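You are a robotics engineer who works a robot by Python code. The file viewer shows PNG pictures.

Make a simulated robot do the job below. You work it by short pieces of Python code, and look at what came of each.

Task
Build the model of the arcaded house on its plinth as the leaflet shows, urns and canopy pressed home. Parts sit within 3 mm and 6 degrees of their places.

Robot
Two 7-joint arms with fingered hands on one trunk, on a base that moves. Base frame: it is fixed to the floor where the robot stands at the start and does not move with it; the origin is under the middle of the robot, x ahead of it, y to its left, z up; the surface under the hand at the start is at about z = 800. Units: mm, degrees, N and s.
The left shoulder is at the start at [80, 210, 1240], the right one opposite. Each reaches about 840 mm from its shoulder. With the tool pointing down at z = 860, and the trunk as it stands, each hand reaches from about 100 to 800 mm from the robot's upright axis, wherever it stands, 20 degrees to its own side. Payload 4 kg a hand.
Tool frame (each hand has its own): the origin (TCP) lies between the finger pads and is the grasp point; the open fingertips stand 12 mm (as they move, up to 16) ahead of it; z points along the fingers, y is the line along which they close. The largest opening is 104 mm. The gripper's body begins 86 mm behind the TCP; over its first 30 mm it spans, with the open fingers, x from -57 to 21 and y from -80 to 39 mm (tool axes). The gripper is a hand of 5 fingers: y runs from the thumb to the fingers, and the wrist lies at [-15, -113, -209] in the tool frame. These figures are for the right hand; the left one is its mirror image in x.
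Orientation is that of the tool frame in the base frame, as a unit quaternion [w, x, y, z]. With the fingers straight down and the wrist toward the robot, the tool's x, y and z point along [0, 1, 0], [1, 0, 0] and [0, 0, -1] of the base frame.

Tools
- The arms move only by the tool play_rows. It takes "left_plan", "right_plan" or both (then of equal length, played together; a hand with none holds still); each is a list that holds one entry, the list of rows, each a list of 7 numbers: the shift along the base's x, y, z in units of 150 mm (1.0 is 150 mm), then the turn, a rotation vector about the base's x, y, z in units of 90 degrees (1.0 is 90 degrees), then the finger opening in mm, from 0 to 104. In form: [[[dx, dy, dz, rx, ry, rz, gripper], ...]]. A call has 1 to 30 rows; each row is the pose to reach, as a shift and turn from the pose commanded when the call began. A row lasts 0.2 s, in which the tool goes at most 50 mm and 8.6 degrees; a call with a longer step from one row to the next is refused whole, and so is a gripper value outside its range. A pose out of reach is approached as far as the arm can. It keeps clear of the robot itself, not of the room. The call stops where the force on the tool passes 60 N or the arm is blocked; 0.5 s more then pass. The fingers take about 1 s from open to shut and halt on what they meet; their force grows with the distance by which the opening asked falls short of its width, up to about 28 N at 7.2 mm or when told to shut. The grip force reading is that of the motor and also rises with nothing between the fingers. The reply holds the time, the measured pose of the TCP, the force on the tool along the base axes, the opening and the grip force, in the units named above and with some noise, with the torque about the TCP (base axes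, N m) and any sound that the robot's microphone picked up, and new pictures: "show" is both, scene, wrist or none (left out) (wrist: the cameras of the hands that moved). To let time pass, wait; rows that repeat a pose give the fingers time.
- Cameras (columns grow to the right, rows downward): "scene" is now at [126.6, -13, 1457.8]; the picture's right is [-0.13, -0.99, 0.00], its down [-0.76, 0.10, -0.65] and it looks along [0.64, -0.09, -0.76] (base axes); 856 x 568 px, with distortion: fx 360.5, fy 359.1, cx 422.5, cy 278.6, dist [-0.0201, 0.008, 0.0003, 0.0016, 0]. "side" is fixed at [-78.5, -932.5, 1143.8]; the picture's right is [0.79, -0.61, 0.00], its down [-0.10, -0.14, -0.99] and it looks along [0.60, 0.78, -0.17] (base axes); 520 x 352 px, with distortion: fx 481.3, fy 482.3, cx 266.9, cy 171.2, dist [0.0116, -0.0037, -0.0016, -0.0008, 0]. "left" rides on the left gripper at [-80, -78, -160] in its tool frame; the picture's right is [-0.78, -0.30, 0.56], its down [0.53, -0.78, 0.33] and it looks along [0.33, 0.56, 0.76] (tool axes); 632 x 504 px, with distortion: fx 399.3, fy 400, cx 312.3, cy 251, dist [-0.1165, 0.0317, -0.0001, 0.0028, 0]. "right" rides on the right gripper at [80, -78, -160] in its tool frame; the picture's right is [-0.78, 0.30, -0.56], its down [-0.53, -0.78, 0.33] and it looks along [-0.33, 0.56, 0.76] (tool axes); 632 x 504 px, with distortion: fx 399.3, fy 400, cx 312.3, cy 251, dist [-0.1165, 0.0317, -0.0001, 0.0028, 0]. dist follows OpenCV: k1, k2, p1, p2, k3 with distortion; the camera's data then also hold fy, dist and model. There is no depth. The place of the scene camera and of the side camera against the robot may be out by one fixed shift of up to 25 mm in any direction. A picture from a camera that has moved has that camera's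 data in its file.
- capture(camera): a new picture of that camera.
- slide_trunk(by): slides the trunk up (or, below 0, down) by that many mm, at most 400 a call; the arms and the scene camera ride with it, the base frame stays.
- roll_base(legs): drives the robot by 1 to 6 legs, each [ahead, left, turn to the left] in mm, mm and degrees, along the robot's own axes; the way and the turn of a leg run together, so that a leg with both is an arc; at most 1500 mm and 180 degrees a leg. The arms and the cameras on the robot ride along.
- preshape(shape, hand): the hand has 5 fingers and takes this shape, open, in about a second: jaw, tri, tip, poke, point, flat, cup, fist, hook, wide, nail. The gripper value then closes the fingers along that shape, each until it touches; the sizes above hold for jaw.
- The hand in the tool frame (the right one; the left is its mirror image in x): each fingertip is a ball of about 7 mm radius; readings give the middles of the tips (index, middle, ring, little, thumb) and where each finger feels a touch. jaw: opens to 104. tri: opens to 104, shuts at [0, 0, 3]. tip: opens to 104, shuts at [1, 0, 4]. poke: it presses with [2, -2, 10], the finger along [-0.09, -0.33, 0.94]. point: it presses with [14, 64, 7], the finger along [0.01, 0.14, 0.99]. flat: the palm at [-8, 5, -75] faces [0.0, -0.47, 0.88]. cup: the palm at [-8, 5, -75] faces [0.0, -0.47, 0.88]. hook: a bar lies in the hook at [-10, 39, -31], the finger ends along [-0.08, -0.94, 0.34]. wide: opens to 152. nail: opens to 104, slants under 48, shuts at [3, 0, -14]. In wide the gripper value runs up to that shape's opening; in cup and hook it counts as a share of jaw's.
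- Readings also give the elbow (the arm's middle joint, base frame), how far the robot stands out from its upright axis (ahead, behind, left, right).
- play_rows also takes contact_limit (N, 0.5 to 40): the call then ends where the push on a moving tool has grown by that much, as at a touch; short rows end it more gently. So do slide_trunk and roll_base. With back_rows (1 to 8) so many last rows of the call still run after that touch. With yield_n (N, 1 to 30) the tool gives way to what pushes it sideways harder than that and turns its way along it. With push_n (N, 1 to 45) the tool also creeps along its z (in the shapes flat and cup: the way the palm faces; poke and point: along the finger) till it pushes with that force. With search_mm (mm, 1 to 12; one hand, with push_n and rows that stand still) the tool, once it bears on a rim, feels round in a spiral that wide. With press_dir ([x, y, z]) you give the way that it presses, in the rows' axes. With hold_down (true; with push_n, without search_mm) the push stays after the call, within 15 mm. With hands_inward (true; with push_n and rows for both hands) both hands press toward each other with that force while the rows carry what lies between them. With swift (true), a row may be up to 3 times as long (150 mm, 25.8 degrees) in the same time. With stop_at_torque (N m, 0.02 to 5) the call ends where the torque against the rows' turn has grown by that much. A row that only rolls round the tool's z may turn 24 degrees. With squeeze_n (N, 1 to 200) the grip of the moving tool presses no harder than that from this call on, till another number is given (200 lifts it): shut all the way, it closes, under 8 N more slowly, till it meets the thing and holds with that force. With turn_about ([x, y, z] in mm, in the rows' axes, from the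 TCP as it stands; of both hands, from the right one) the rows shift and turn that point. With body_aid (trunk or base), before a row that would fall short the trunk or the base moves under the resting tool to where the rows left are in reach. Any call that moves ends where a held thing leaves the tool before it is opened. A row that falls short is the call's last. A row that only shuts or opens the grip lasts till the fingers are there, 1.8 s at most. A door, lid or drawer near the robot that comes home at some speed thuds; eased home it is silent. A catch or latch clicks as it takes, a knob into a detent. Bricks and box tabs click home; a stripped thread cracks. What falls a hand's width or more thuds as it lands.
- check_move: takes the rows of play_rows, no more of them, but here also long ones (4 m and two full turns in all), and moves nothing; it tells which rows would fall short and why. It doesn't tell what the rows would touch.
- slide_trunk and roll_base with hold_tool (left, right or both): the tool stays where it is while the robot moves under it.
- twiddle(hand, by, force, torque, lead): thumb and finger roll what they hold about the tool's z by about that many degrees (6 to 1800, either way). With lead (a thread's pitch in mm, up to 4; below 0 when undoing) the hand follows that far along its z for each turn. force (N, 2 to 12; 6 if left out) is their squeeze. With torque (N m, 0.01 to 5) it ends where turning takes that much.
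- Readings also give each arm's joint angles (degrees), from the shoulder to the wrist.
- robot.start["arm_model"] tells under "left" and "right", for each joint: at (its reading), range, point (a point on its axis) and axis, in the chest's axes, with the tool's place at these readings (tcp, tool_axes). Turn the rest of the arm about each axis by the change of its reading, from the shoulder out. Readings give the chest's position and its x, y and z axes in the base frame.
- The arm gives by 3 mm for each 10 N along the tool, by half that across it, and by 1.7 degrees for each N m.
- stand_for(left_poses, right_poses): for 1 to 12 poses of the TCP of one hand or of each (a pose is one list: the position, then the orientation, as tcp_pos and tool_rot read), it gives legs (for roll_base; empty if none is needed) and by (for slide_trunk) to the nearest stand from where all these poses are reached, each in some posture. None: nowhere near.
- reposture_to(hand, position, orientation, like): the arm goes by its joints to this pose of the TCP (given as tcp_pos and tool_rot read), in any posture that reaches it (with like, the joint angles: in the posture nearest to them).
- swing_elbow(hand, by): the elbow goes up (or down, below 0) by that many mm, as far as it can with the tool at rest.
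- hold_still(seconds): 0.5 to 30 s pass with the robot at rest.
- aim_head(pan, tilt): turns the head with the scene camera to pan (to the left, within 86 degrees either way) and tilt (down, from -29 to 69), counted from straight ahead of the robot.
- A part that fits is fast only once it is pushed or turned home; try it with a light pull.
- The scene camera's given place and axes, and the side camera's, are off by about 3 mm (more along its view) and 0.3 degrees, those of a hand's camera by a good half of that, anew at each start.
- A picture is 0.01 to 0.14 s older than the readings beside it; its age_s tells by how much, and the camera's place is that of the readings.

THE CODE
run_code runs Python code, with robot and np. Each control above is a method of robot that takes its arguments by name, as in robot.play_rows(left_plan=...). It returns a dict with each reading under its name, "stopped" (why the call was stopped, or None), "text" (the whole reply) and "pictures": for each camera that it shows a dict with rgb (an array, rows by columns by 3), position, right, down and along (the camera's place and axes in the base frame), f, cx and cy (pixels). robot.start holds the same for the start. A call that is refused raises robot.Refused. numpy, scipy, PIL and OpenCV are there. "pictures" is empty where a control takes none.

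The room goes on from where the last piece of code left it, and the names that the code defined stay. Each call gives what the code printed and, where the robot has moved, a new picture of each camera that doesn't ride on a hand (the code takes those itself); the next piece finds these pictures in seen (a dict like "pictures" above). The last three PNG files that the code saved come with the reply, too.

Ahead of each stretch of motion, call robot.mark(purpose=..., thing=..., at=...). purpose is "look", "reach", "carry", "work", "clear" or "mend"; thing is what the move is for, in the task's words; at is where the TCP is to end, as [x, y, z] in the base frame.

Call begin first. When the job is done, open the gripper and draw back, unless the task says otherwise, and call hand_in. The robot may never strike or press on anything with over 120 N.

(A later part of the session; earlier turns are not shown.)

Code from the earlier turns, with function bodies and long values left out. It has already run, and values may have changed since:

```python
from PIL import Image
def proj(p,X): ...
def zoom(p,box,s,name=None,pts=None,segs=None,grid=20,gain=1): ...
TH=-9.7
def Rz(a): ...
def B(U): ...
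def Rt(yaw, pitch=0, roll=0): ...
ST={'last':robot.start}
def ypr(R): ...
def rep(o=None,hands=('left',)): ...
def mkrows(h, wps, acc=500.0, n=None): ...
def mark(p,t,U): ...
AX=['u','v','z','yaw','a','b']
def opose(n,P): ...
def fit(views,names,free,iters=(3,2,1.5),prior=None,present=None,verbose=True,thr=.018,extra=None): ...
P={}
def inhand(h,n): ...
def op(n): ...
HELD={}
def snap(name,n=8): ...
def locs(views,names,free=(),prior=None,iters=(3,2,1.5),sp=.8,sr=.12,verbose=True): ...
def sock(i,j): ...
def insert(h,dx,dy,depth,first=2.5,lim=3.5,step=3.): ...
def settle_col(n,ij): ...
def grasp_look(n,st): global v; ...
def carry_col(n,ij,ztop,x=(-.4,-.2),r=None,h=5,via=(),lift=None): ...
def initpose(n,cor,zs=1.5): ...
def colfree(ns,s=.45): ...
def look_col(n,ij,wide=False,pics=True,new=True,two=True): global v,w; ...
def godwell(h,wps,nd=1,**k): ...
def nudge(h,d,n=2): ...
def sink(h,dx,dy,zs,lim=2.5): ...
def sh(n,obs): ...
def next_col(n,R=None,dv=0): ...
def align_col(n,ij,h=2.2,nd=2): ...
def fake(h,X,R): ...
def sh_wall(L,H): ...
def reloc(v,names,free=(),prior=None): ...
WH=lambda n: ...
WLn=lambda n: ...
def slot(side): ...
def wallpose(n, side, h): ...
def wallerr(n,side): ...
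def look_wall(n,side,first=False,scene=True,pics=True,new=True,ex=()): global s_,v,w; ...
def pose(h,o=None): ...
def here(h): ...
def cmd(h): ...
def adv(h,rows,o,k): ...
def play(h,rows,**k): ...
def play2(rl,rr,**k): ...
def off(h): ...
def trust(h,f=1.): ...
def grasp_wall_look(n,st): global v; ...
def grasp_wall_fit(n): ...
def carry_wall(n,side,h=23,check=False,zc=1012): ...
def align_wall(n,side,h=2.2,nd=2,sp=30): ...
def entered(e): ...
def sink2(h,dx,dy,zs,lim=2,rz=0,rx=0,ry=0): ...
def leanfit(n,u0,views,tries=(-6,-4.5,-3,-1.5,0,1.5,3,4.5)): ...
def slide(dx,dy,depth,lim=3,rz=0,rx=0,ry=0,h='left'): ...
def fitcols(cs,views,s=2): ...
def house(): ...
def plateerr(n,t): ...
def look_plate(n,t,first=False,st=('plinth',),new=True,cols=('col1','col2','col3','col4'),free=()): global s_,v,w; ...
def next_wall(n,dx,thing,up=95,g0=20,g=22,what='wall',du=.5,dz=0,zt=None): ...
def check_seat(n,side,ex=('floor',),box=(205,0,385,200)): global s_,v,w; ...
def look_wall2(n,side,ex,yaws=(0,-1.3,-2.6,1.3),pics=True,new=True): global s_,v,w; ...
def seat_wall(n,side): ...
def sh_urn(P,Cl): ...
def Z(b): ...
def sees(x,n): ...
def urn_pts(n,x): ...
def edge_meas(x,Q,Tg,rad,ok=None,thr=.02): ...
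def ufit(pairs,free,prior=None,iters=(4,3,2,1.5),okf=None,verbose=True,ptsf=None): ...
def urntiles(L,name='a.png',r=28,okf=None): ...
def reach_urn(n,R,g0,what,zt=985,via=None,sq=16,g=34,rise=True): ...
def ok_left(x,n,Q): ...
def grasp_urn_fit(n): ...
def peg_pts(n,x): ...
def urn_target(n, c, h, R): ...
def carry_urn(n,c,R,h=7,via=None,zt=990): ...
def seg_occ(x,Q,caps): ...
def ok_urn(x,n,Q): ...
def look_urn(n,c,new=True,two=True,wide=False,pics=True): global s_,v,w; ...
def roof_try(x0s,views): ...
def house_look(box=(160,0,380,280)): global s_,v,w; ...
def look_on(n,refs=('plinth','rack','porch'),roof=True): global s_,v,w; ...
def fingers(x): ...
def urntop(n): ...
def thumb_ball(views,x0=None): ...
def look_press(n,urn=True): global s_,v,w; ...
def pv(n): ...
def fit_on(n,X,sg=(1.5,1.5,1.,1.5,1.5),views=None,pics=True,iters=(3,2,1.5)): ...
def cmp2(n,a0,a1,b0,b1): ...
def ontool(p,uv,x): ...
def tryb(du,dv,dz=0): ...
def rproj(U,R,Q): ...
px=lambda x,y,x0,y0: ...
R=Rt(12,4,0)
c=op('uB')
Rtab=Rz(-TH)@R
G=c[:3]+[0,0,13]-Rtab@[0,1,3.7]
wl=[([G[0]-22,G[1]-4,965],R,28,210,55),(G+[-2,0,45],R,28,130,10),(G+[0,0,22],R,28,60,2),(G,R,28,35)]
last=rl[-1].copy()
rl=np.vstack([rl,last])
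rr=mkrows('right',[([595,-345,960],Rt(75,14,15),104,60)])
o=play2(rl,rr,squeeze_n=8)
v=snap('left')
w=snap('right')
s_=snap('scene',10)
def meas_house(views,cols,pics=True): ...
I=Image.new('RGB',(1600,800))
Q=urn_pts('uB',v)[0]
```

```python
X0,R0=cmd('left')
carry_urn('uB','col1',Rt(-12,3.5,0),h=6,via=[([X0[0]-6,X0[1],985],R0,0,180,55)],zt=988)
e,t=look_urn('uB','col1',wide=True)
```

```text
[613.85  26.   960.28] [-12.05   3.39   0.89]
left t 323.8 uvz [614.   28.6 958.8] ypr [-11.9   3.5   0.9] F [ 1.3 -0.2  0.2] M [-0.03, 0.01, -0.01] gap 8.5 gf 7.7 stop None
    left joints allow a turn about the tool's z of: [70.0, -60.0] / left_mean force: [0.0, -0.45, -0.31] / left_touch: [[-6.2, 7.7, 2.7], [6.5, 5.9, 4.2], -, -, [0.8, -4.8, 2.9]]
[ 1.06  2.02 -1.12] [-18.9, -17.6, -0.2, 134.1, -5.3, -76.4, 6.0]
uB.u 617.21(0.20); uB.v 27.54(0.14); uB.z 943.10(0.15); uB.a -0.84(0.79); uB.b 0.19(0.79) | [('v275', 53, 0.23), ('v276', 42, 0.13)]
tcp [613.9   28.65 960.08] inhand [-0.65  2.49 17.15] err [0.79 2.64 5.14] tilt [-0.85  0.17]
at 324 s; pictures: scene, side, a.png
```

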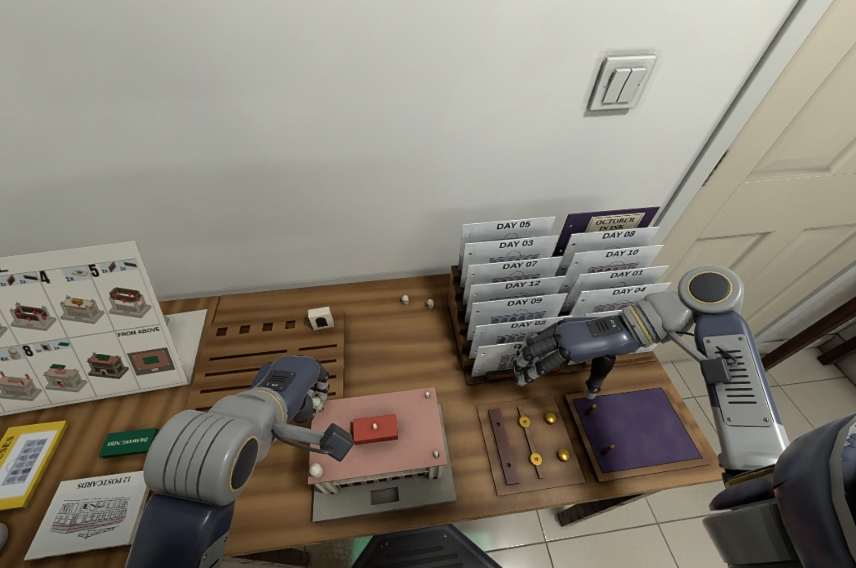

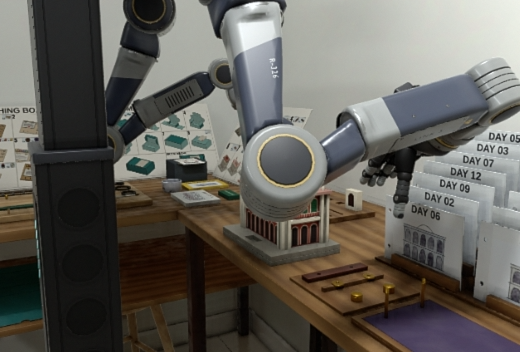

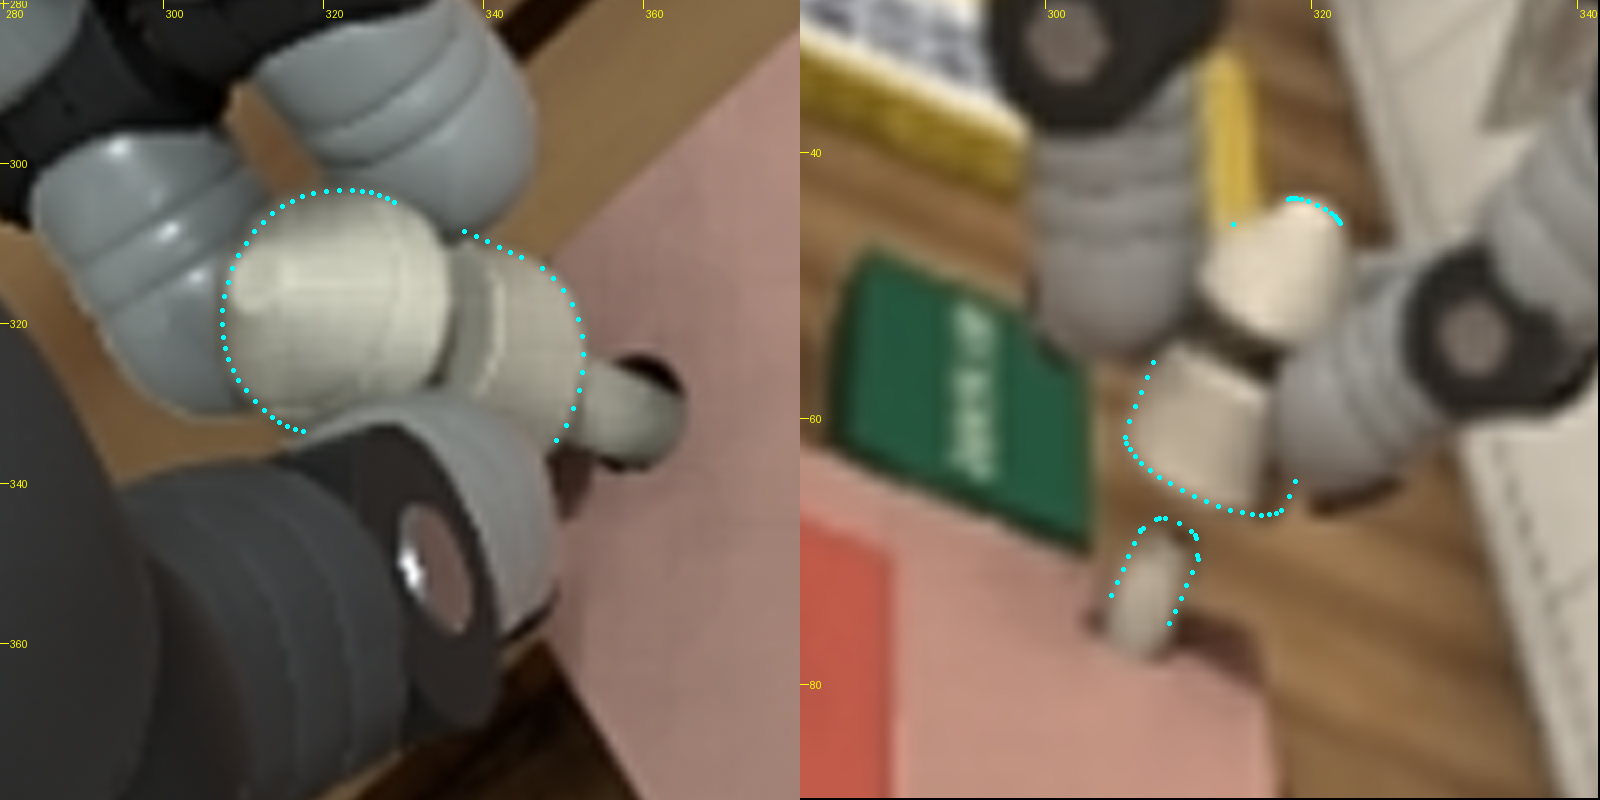

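```python
def approach(n,c,R,h=1.6,f=.85):
    trust('left',f); Xt,Rt_=urn_target(n,c,h,R); o=godwell('left',[(Xt,Rt_,0,25)],nd=1); print(o['left_fingertips']); return look_urn(n,c)
e,t=approach('uB','col1',cmd('left')[1])
```

```text
left t 324.5 uvz [613.8  25.6 956.8] ypr [-12.    2.7   0.8] F [-0.1  0.9 -0.2] M [0.0, -0.02, 0.02] gap 8.5 gf 8.2 stop None
    left joints allow a turn about the tool's z of: [70.0, -60.0] / left_touch: [[-5.8, 8.4, 3.1], [5.5, 6.3, 4.5], -, -, [0.1, -5.0, 3.3]]
[[-9.0, 11.6, 3.0], [8.2, 9.8, 3.1], [24.6, -5.0, -65.0], [36.7, -4.8, -70.4], [0.5, -9.3, 2.8]]
uB.u 616.84(0.17); uB.v 24.85(0.13); uB.z 938.97(0.15); uB.a -0.09(0.70); uB.b -0.25(0.69) | [('v278', 53, 0.27), ('v279', 42, 0.17)]
tcp [613.68  25.97 956.16] inhand [-0.66  2.53 17.32] err [ 0.42 -0.04  1.02] tilt [0.02 0.27]
at 325 s; pictures: scene, side, a.png
```

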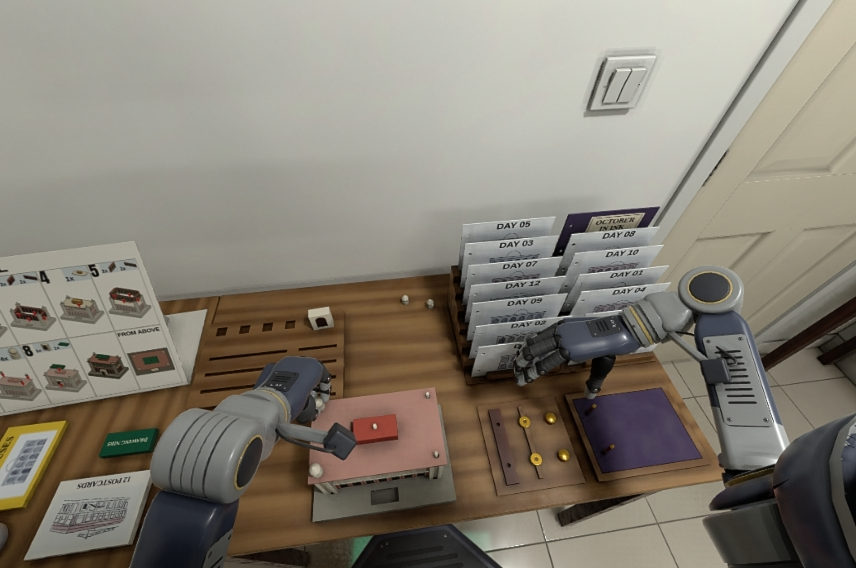

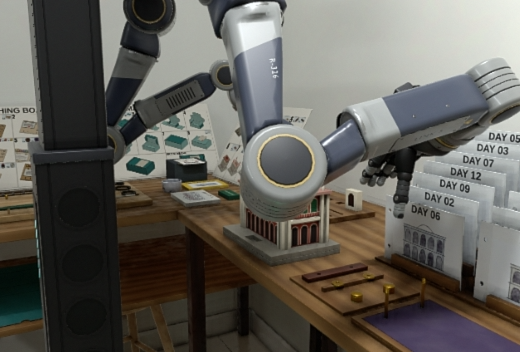

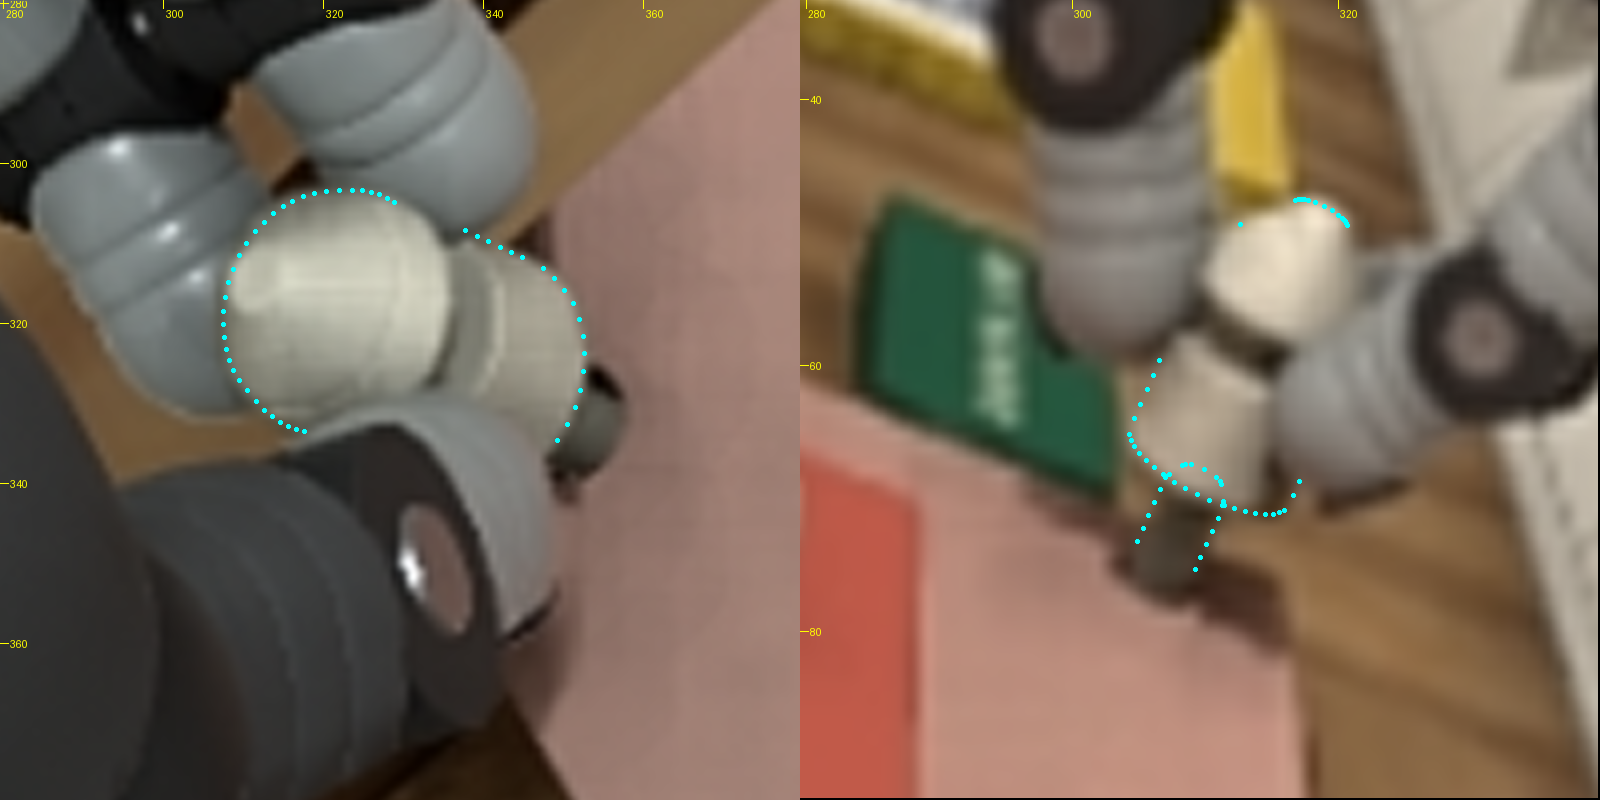

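```python
mark('work','urn',here('left')[0]-[0,0,12])
o=sink2('left',-0.3,0,[2.5,5,7.5,9.5,11,12,13,14,14],lim=8); print(o['left_fingertips'])
def look_seat(n,c):
    global v,w,s_
    v=snap('left'); w=snap('right'); s_=snap('scene',10); locs([v,w,s_],['plinth','rack'],iters=(4,3,2,1.5),sp=1.,sr=.12,verbose=False)
    fit([v,w,s_],['roof'],['roof'],iters=(4,3,2,1.5),present=['roof','plinth'],verbose=False,prior={'roof.'+k:(None,s) for k,s in zip(AX,(2,2,2,1,1,1))})
    print('roof',op('roof')); X,R=opose('roof',P); nom=sock(c) if False else None
    d={'col1':(45,84.9),'col2':(-45,84.9),'col3':(-45,-84.9),'col4':(45,-84.9)}[c]
    fit_on(n,X+R@[d[0],d[1],1.0])
look_seat('uB','col1')
```

```text
left t 326.5 uvz [612.   23.4 945.2] ypr [-11.9   2.7   0.8] F [ 0.3 -0.   6.5] M [-0.0, -0.04, -0.03] gap 10.2 gf 7.6 stop None
    left joints allow a turn about the tool's z of: [80.0, -60.0] / left_touch: [[-6.3, 8.5, 2.4], [5.9, 5.8, 2.6], -, -, [0.2, -4.2, 2.0]]
[[-8.2, 12.2, 2.9], [8.2, 8.5, 2.9], [24.6, -5.0, -65.0], [36.7, -4.8, -70.4], [0.0, -10.0, 2.0]]
roof [570.9  -60.11 927.11   0.28   0.2   -0.13]
urn [617.2   25.7  928.28] tilt [ 0.24 -1.95] gap 1.54 | tcp [612.28  23.62 945.56] neck in tool [2.56 4.34 4.33]
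at 327 s; pictures: scene, side, a.png
```

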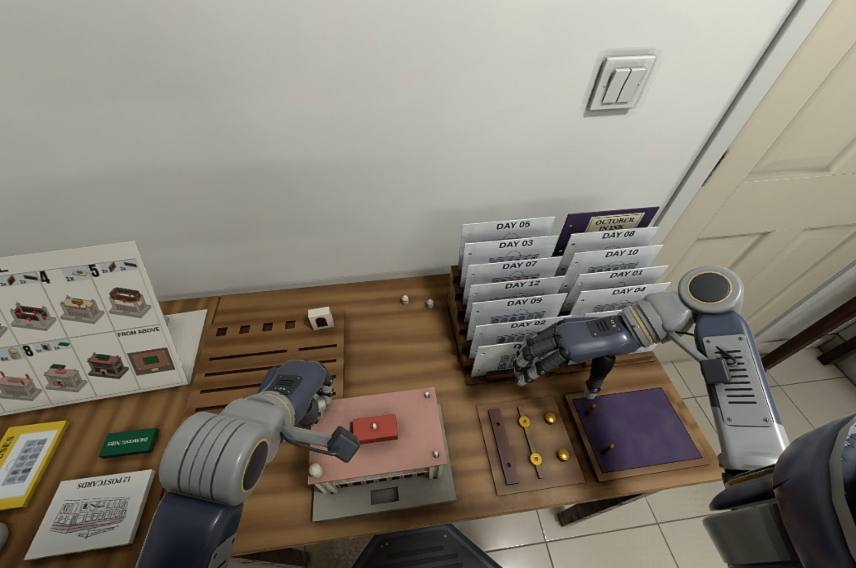

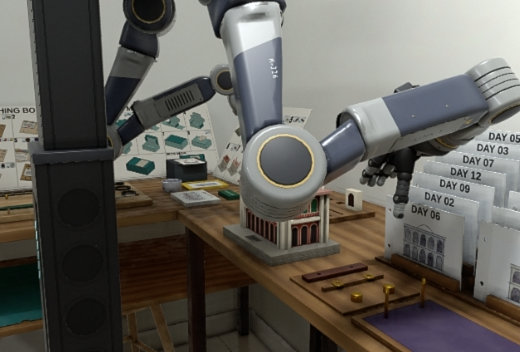

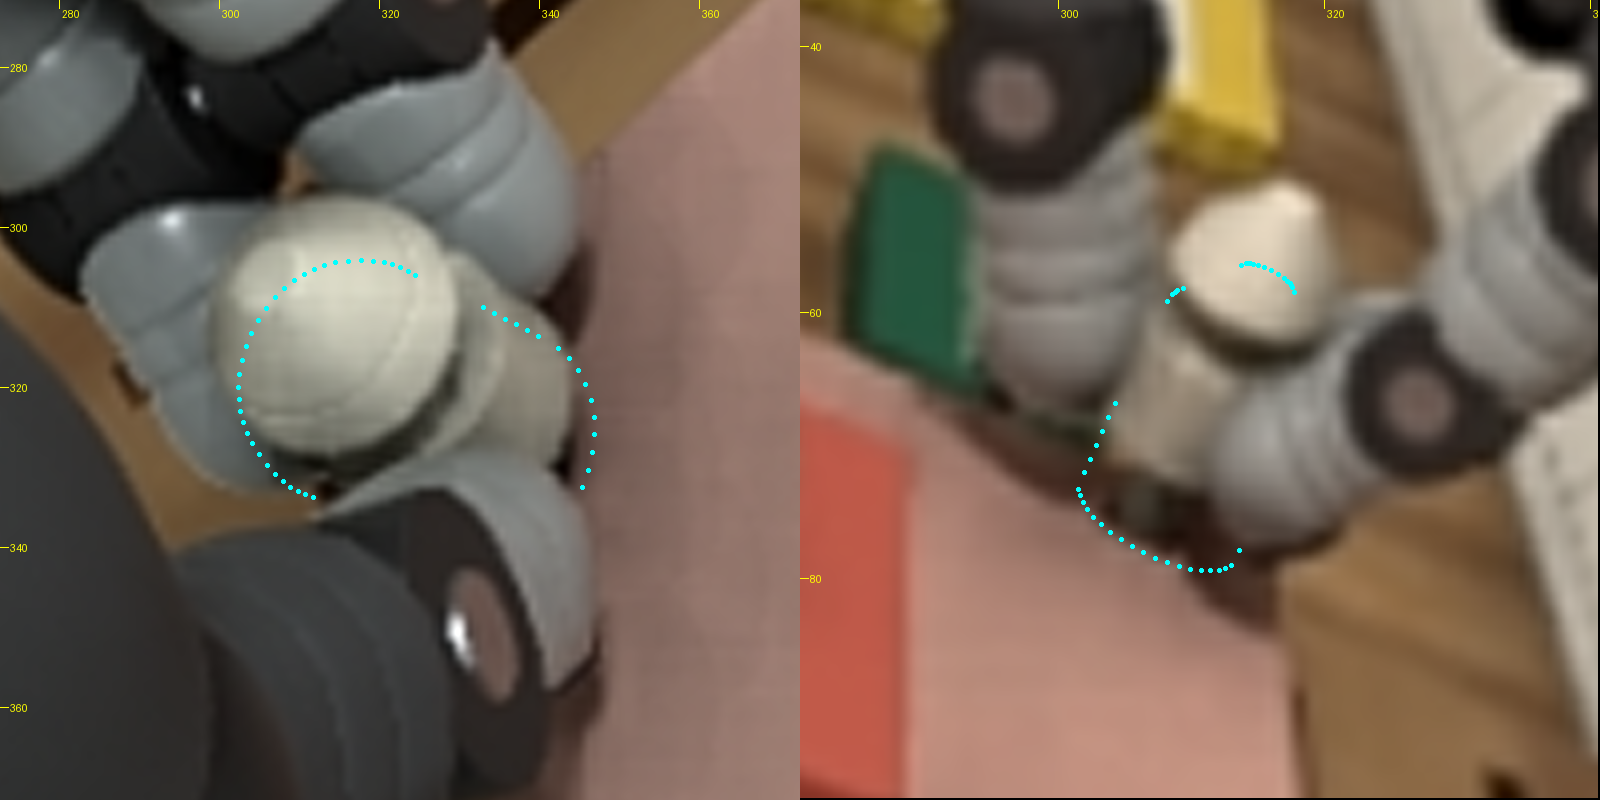

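```python
best=[]
for z in (932,934):
  for a in (0,6):
    for k,x in zip(('.u','.v','.z','.a','.b'),[615.5,24,z,0,a]): P['uB'+k]=x
    ks=['uB'+k for k in ('.u','.v','.z','.a','.b')]
    c_=ufit([(v,'uB'),(w,'uB')],ks,prior={k:(None,s) for k,s in zip(ks,(2,2,2,6,6))},iters=(4,3,2,1.5),okf=ok_urn); best.append((c_,{k:P[k] for k in ks}))
P.update(min(best,key=lambda b:b[0])[1]); Xu,Ru=opose('uB',P); print([round(b[0],1) for b in best],Xu,np.degrees(Ru[:2,2]))
def ushow(n):
    Xu,Ru=opose(n,P); q=proj(v,Xu+[0,0,10])[0].astype(int); Q=urn_pts(n,v)[0]; I1=zoom(v,(q[0]-50,q[1]-50,q[0]+50,q[1]+50),8,pts=Q[ok_urn(v,n,Q)]); q=proj(w,Xu)[0].astype(int); Q=urn_pts(n,w)[0]
    I2=zoom(w,(q[0]-26,q[1]-38,q[0]+34,q[1]+22),13.3,pts=Q[ok_urn(w,n,Q)],gain=1.4)
    I=Image.new('RGB',(1600,800)); I.paste(I1,(0,0)); I.paste(I2,(800,0)); I.save('a.png')
ushow('uB')
```

```text
uB.u 615.63(0.25); uB.v 22.99(0.13); uB.z 937.03(0.16); uB.a 2.94(0.92); uB.b 7.24(0.71) | [('v281', 55, 0.26), ('v282', 39, 0.14)]
uB.u 615.65(0.25); uB.v 23.00(0.13); uB.z 937.05(0.16); uB.a 2.88(0.92); uB.b 7.36(0.71) | [('v281', 55, 0.28), ('v282', 39, 0.14)]
uB.u 616.19(0.26); uB.v 23.17(0.15); uB.z 935.53(0.18); uB.a -2.01(0.93); uB.b 0.29(1.01) | [('v281', 54, 0.39), ('v282', 39, 0.31)]
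uB.u 615.62(0.25); uB.v 22.99(0.13); uB.z 937.06(0.16); uB.a 2.95(0.92); uB.b 7.37(0.71) | [('v281', 55, 0.26), ('v282', 38, 0.14)]
[np.float64(20.0), np.float64(19.1), np.float64(20.8), np.float64(16.8)] [615.62  22.99 937.06] [-0.31 -7.9 ]
at 327 s; pictures: a.png
```

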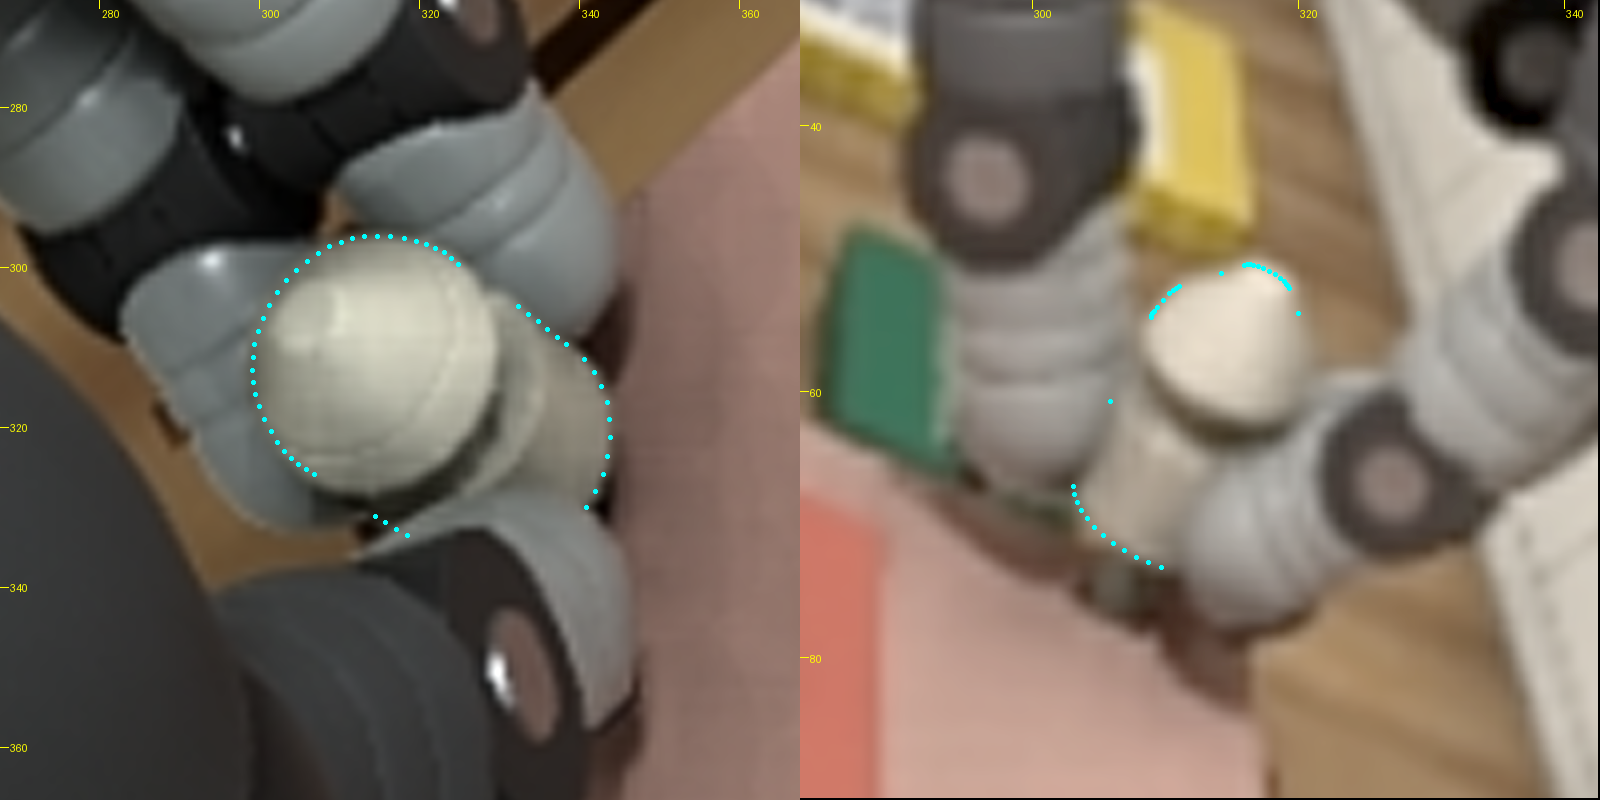

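```python
HELD['uB']=inhand('left','uB'); print(HELD['uB']); print('cmd',cmd('left')[0],'est',here('left')[0])
X0,R0=cmd('left'); Xt,Rt_=urn_target('uB','col1',2.2,R0); print(Xt,ypr(Rt_))
mark('mend','urn',Xt)
o=godwell('left',[(np.r_[X0[:2],Xt[2]+1],R0,0,25,1),(Xt,Rt_,0,25)],nd=3); print(o['left_fingertips'],ST['dev'],o['left_joint angles'])
e,t=look_urn('uB','col1',wide=True)
```

```text
(array([-0.05,  2.99,  8.65]), array([[-0.21,  0.97, -0.12],
       [ 0.97,  0.22,  0.07],
       [ 0.09, -0.1 , -0.99]]))
cmd [613.06  25.97 942.58] est [612.28  23.62 945.56]
[613.14  26.7  948.5 ] [-11.61   4.    -7.05]
left t 329.2 uvz [612.9  25.6 949.8] ypr [-11.6   4.3  -6.7] F [-0.2  0.3  1. ] M [0.0, 0.0, -0.02] gap 8.1 gf 5.7 stop None
    left joints allow a turn about the tool's z of: [70.0, -60.0] / left_mean force: [0.14, 0.0, 0.12] / left_touch: [[-5.0, 9.1, 2.9], [6.2, 5.6, 4.1], -, -, [1.7, -5.1, 3.1]]
[[-8.2, 12.2, 2.9], [9.2, 9.4, 4.1], [24.6, -5.0, -65.0], [36.7, -4.8, -70.4], [0.4, -10.6, 2.8]] [ 0.16 -1.68  0.59] [-15.8, -21.1, 4.3, 132.6, 7.1, -70.0, 2.7]
uB.u 615.53(0.24); uB.v 23.46(0.13); uB.z 938.81(0.15); uB.a -1.76(0.86); uB.b -5.90(0.80) | [('v284', 53, 0.3), ('v285', 41, 0.18)]
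tcp [612.45  25.58 949.26] inhand [-0.16  2.67 10.77] err [-0.89 -1.43  0.86] tilt [0.81 6.09]
at 329 s; pictures: scene, side, a.png
```

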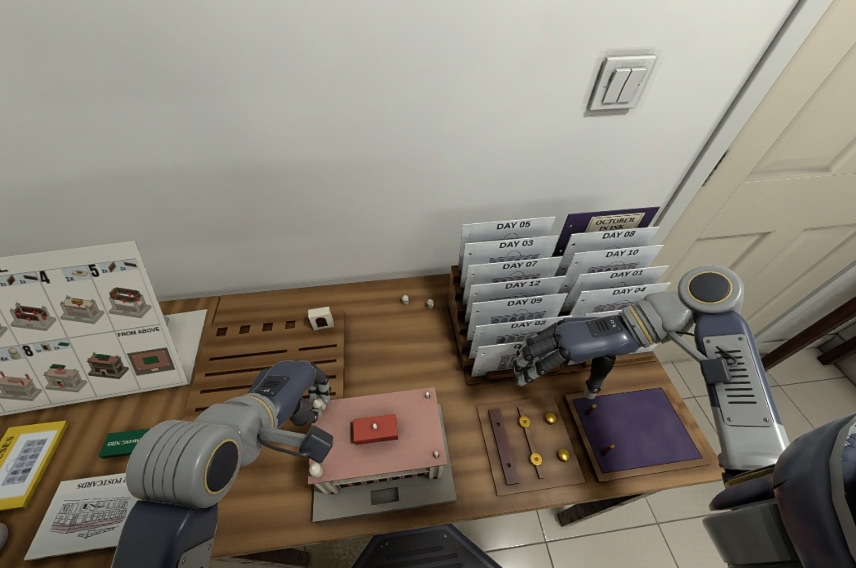

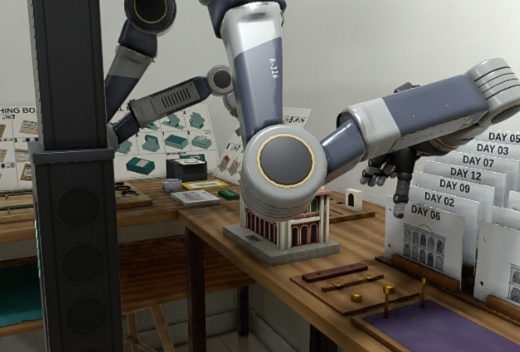

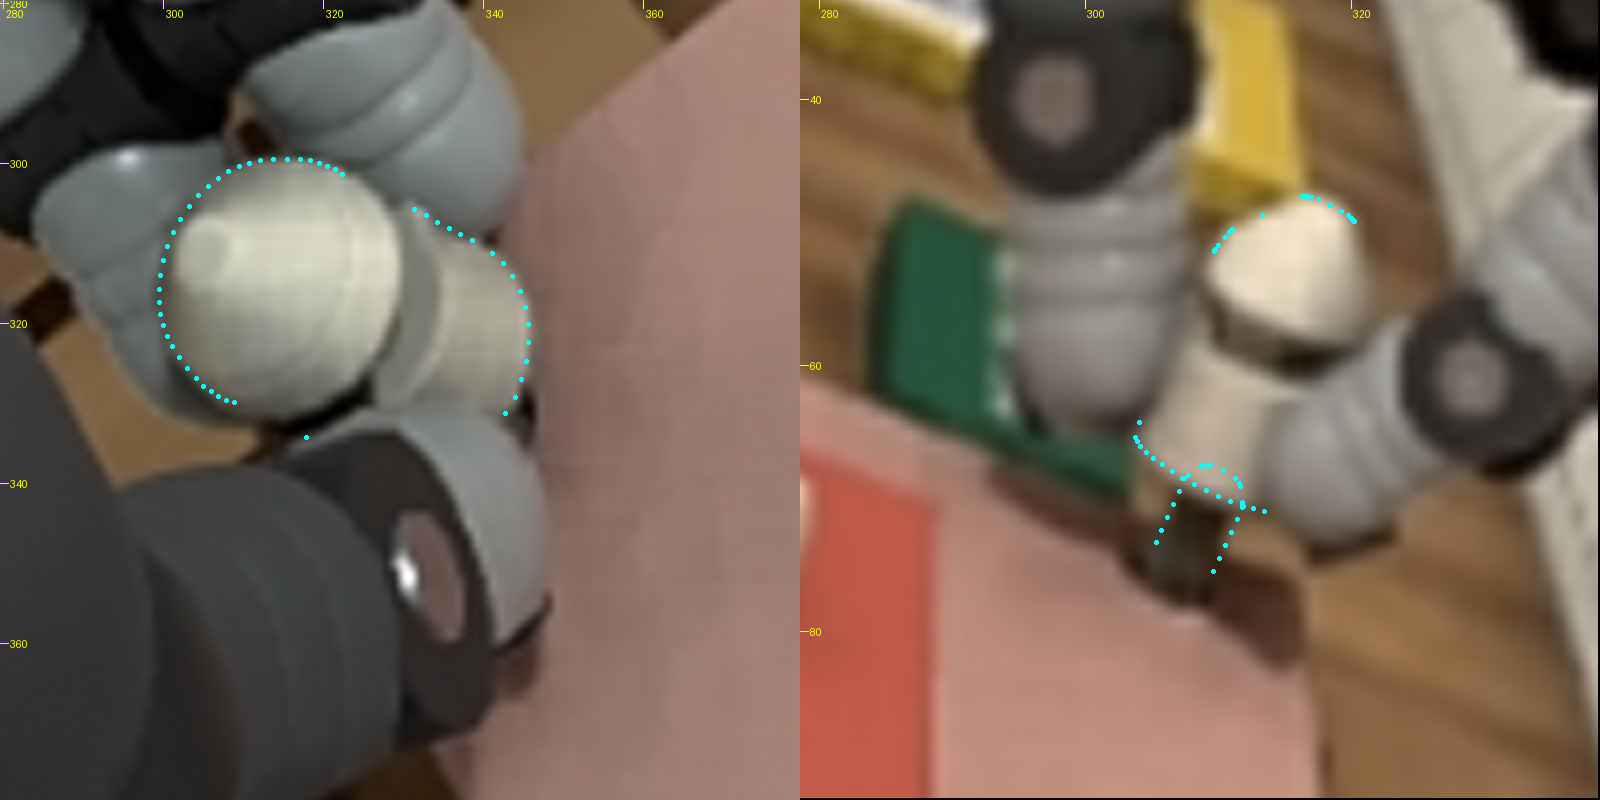

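```python
print(P['pg_r'],P['pg_r2'],P['pg_z1'],P['pg_z2'])
ufit([(a,'col1') for a in (w,)],['col1.u'],prior={'col1.u':(None,.5)},iters=(1.5,),ptsf=peg_pts,okf=lambda x,n,Q:Q[:,2]<934)
trust('left',.6); X0,R0=cmd('left'); Xt,Rt_=urn_target('uB','col1',1.3,R0); print(X0,here('left')[0],Xt,ypr(Rt_))
o=godwell('left',[(Xt,Rt_,0,30)],nd=2); print(o['left_fingertips'],ST['dev'],o['left_joint angles'])
e,t=look_urn('uB','col1',wide=True)
```

```text
2.8649978518301613 2.0 14.362999319225834 15.925378870620332
col1.u 616.22(0.27) | [('v285', 8, 0.21)]
[612.72  26.03 948.96] [612.45  25.58 949.26] [612.98  25.9  949.82] [-11.94   3.78  -0.82]
left t 331.1 uvz [613.1  25.8 949.3] ypr [-11.8   3.6  -1.1] F [0.8 0.1 0. ] M [-0.05, 0.0, -0.01] gap 8.2 gf 5.3 stop None
    left joints allow a turn about the tool's z of: [70.0, -60.0] / left_mean force: [0.52, -0.1, 0.26] / left_touch: [[-5.0, 8.9, 2.9], [6.4, 5.6, 4.2], -, -, [1.5, -4.8, 2.3]]
[[-8.8, 12.5, 3.0], [9.2, 9.4, 4.1], [24.6, -5.0, -65.0], [36.7, -4.8, -70.4], [0.4, -10.6, 2.8]] [ 0.67 -0.86 -1.25] [-18.1, -19.5, 0.2, 132.6, -3.0, -72.6, 5.9]
uB.u 615.90(0.23); uB.v 24.42(0.14); uB.z 938.07(0.15); uB.a -0.16(0.83); uB.b 0.68(0.77) | [('v287', 53, 0.32), ('v288', 40, 0.13)]
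tcp [612.71  25.47 948.73] inhand [-0.16  2.67 10.85] err [-0.32 -0.48  0.12] tilt [-0.43 -0.55]
at 331 s; pictures: scene, side, a.png
```

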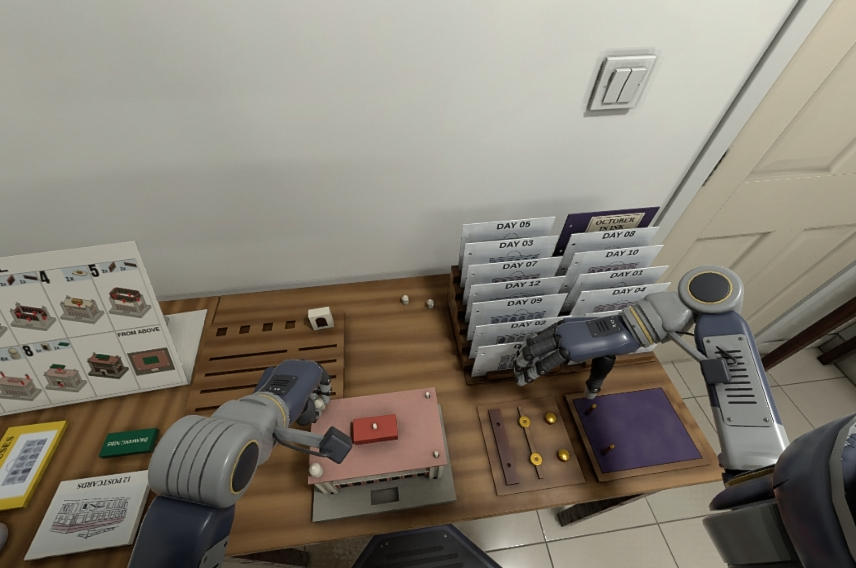

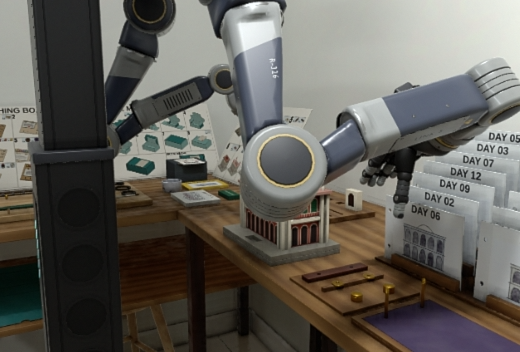

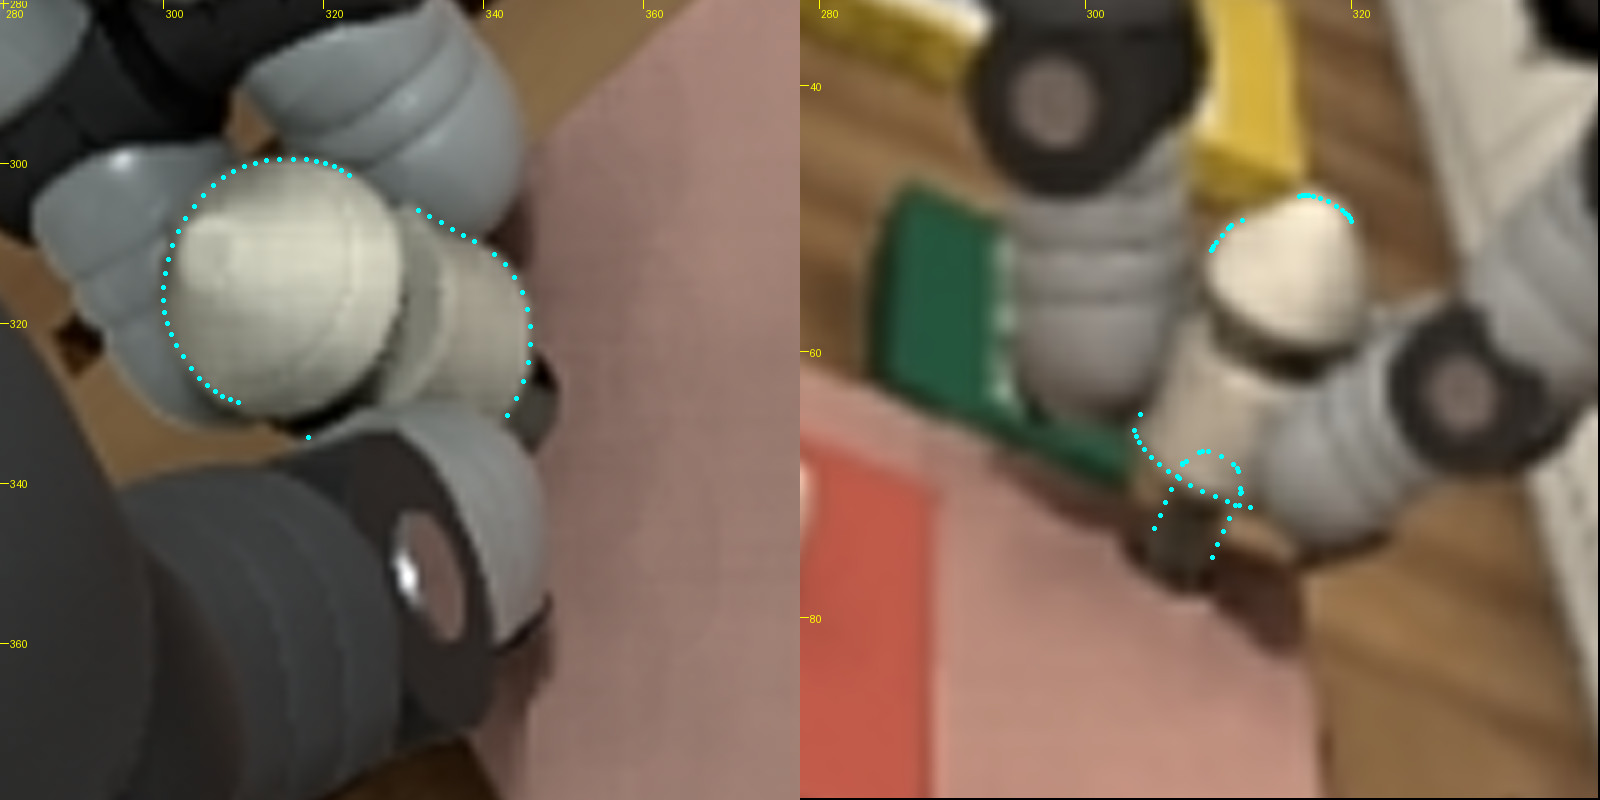

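```python
mark('work','urn',here('left')[0]-[0,0,10])
o=sink2('left',0.2,0.7,[0.8,2,3.2,4,4],lim=2); print(o['left_fingertips'],o['left_joint angles'])
e,t=look_urn('uB','col1',wide=True)
```

```text
left t 332.4 uvz [612.6  28.2 945.3] ypr [-12.    3.6  -1. ] F [-1.1  0.2 -0.7] M [0.01, 0.04, 0.01] gap 8.3 gf 5.6 stop None
    left joints allow a turn about the tool's z of: [80.0, -60.0] / left_touch: [[-6.4, 7.9, 2.9], [5.9, 4.6, 3.1], -, -, [0.4, -5.6, 3.2]]
[[-8.8, 12.5, 3.0], [9.3, 9.2, 3.5], [24.6, -5.0, -65.0], [36.7, -4.8, -70.4], [0.4, -10.6, 2.8]] [-17.9, -19.9, 0.6, 132.2, -2.5, -71.7, 5.5]
uB.u 616.28(0.22); uB.v 26.06(0.13); uB.z 934.85(0.15); uB.a -0.37(0.82); uB.b 2.77(0.74) | [('v290', 53, 0.3), ('v291', 40, 0.11)]
tcp [613.1   27.04 945.44] inhand [-0.1   2.65 10.78] err [ 0.07  1.17 -3.1 ] tilt [-1.47 -2.37]
at 332 s; pictures: scene, side, a.png
```

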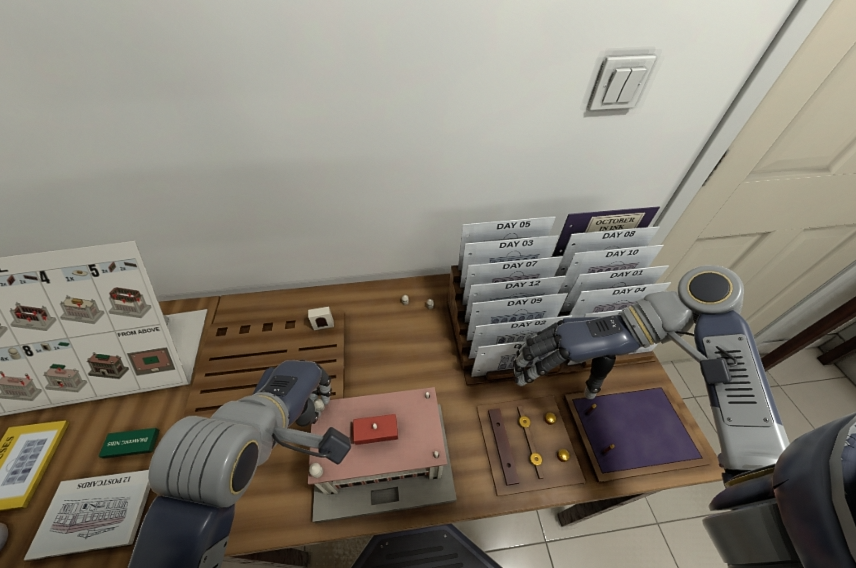

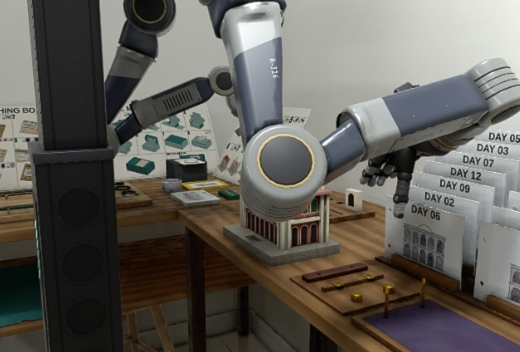

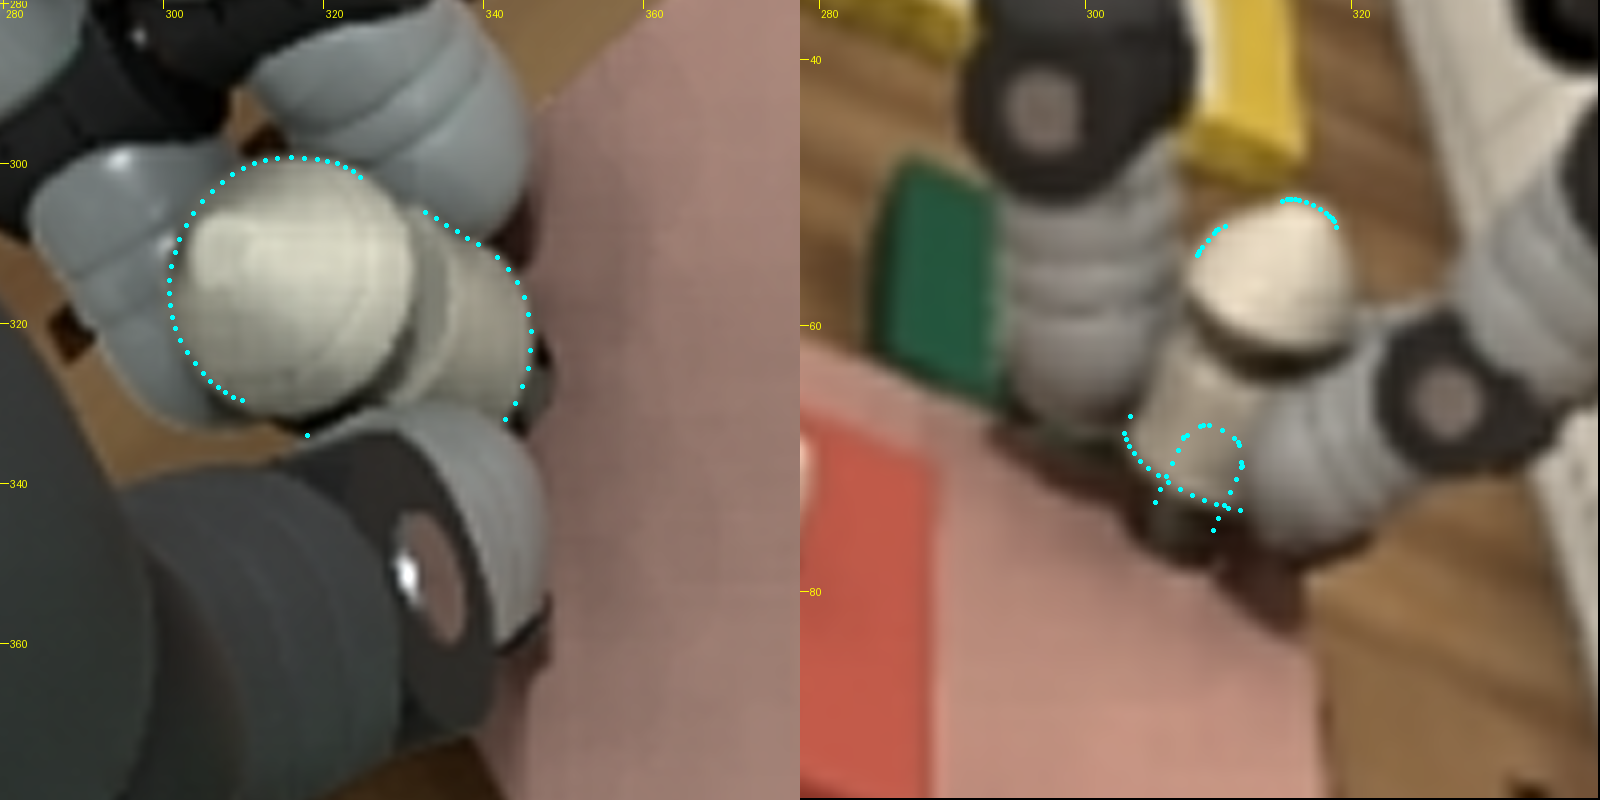

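```python
rows=[np.r_[B(d)/150,0,0,0,g] for d,g in (((0,-.6,-2.2),0),((0,-1,-4.2),0),((0,-1,-4.2),22),((0,-1,-1),22),((0,-1,1.2),22),((0,-1,1.2),0))]
o=play('left',rows,squeeze_n=11); rep(o); print(o['left_fingertips']); HELD.pop('uB',None)
def look_seat(n,c,zs=(1.0,2.5)):
    global v,w,s_
    v=snap('left'); w=snap('right'); s_=snap('scene',10); locs([v,w,s_],['plinth','rack'],iters=(4,3,2,1.5),sp=1.,sr=.12,verbose=False)
    fit([v,w,s_],['roof'],['roof'],iters=(4,3,2,1.5),present=['roof','plinth'],verbose=False,prior={'roof.'+k:(None,s) for k,s in zip(AX,(2,2,2,1,1,1))})
    print('roof',op('roof')); X,R=opose('roof',P)
    d={'col1':(45,84.9),'col2':(-45,84.9),'col3':(-45,-84.9),'col4':(45,-84.9)}[c]; best=[]; ks=[n+k for k in ('.u','.v','.z','.a','.b')]
    for z in zs:
        for k,x in zip(ks,list(X+R@[d[0],d[1],z])+[0,0]): P[k]=float(x)
        c_=ufit([(v,n),(w,n)],ks,prior={k:(None,s) for k,s in zip(ks,(1.5,1.5,1.5,1.5,1.5))},iters=(4,3,2,1.5),okf=ok_urn,verbose=False); best.append((c_,{k:P[k] for k in ks}))
    P.update(min(best,key=lambda b:b[0])[1]); Xu,Ru=opose(n,P)
    print([round(float(b[0]),1) for b in best],'urn',Xu,'tilt',np.degrees(Ru[:2,2]),'gap %.2f'%(R.T@(Xu-X))[2],'| tcp',v['tcp'],'neck in tool',v['Rt'].T@(Xu+Ru@[0,0,13.2]-v['tcp'])); ushow(n)
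look_seat('uB','col1')
```

```text
left t 335.7 uvz [613.9  24.9 945.5] ypr [-11.9   3.6  -1. ] F [ 0.2 -0.4  0.1] M [-0.01, -0.01, -0.01] gap 5.8 gf 8.4 stop None
    left joints allow a turn about the tool's z of: [80.0, -60.0] / left_touch: [[-6.0, 4.6, 3.5], [5.2, 7.9, 4.6], -, -, [0.3, -6.1, 3.2]]
[[-9.0, 9.3, 3.6], [8.8, 11.0, 3.8], [24.0, -7.1, -59.8], [34.5, -7.5, -65.6], [0.4, -10.6, 2.8]]
roof [570.93 -60.4  927.19   0.04   0.18  -0.17]
[18.8, 17.8] urn [615.93  25.89 929.58] tilt [ 0.48 -0.14] gap 2.79 | tcp [613.47  24.69 945.58] neck in tool [1.72 2.09 2.91]
at 336 s; pictures: scene, side, a.png
```

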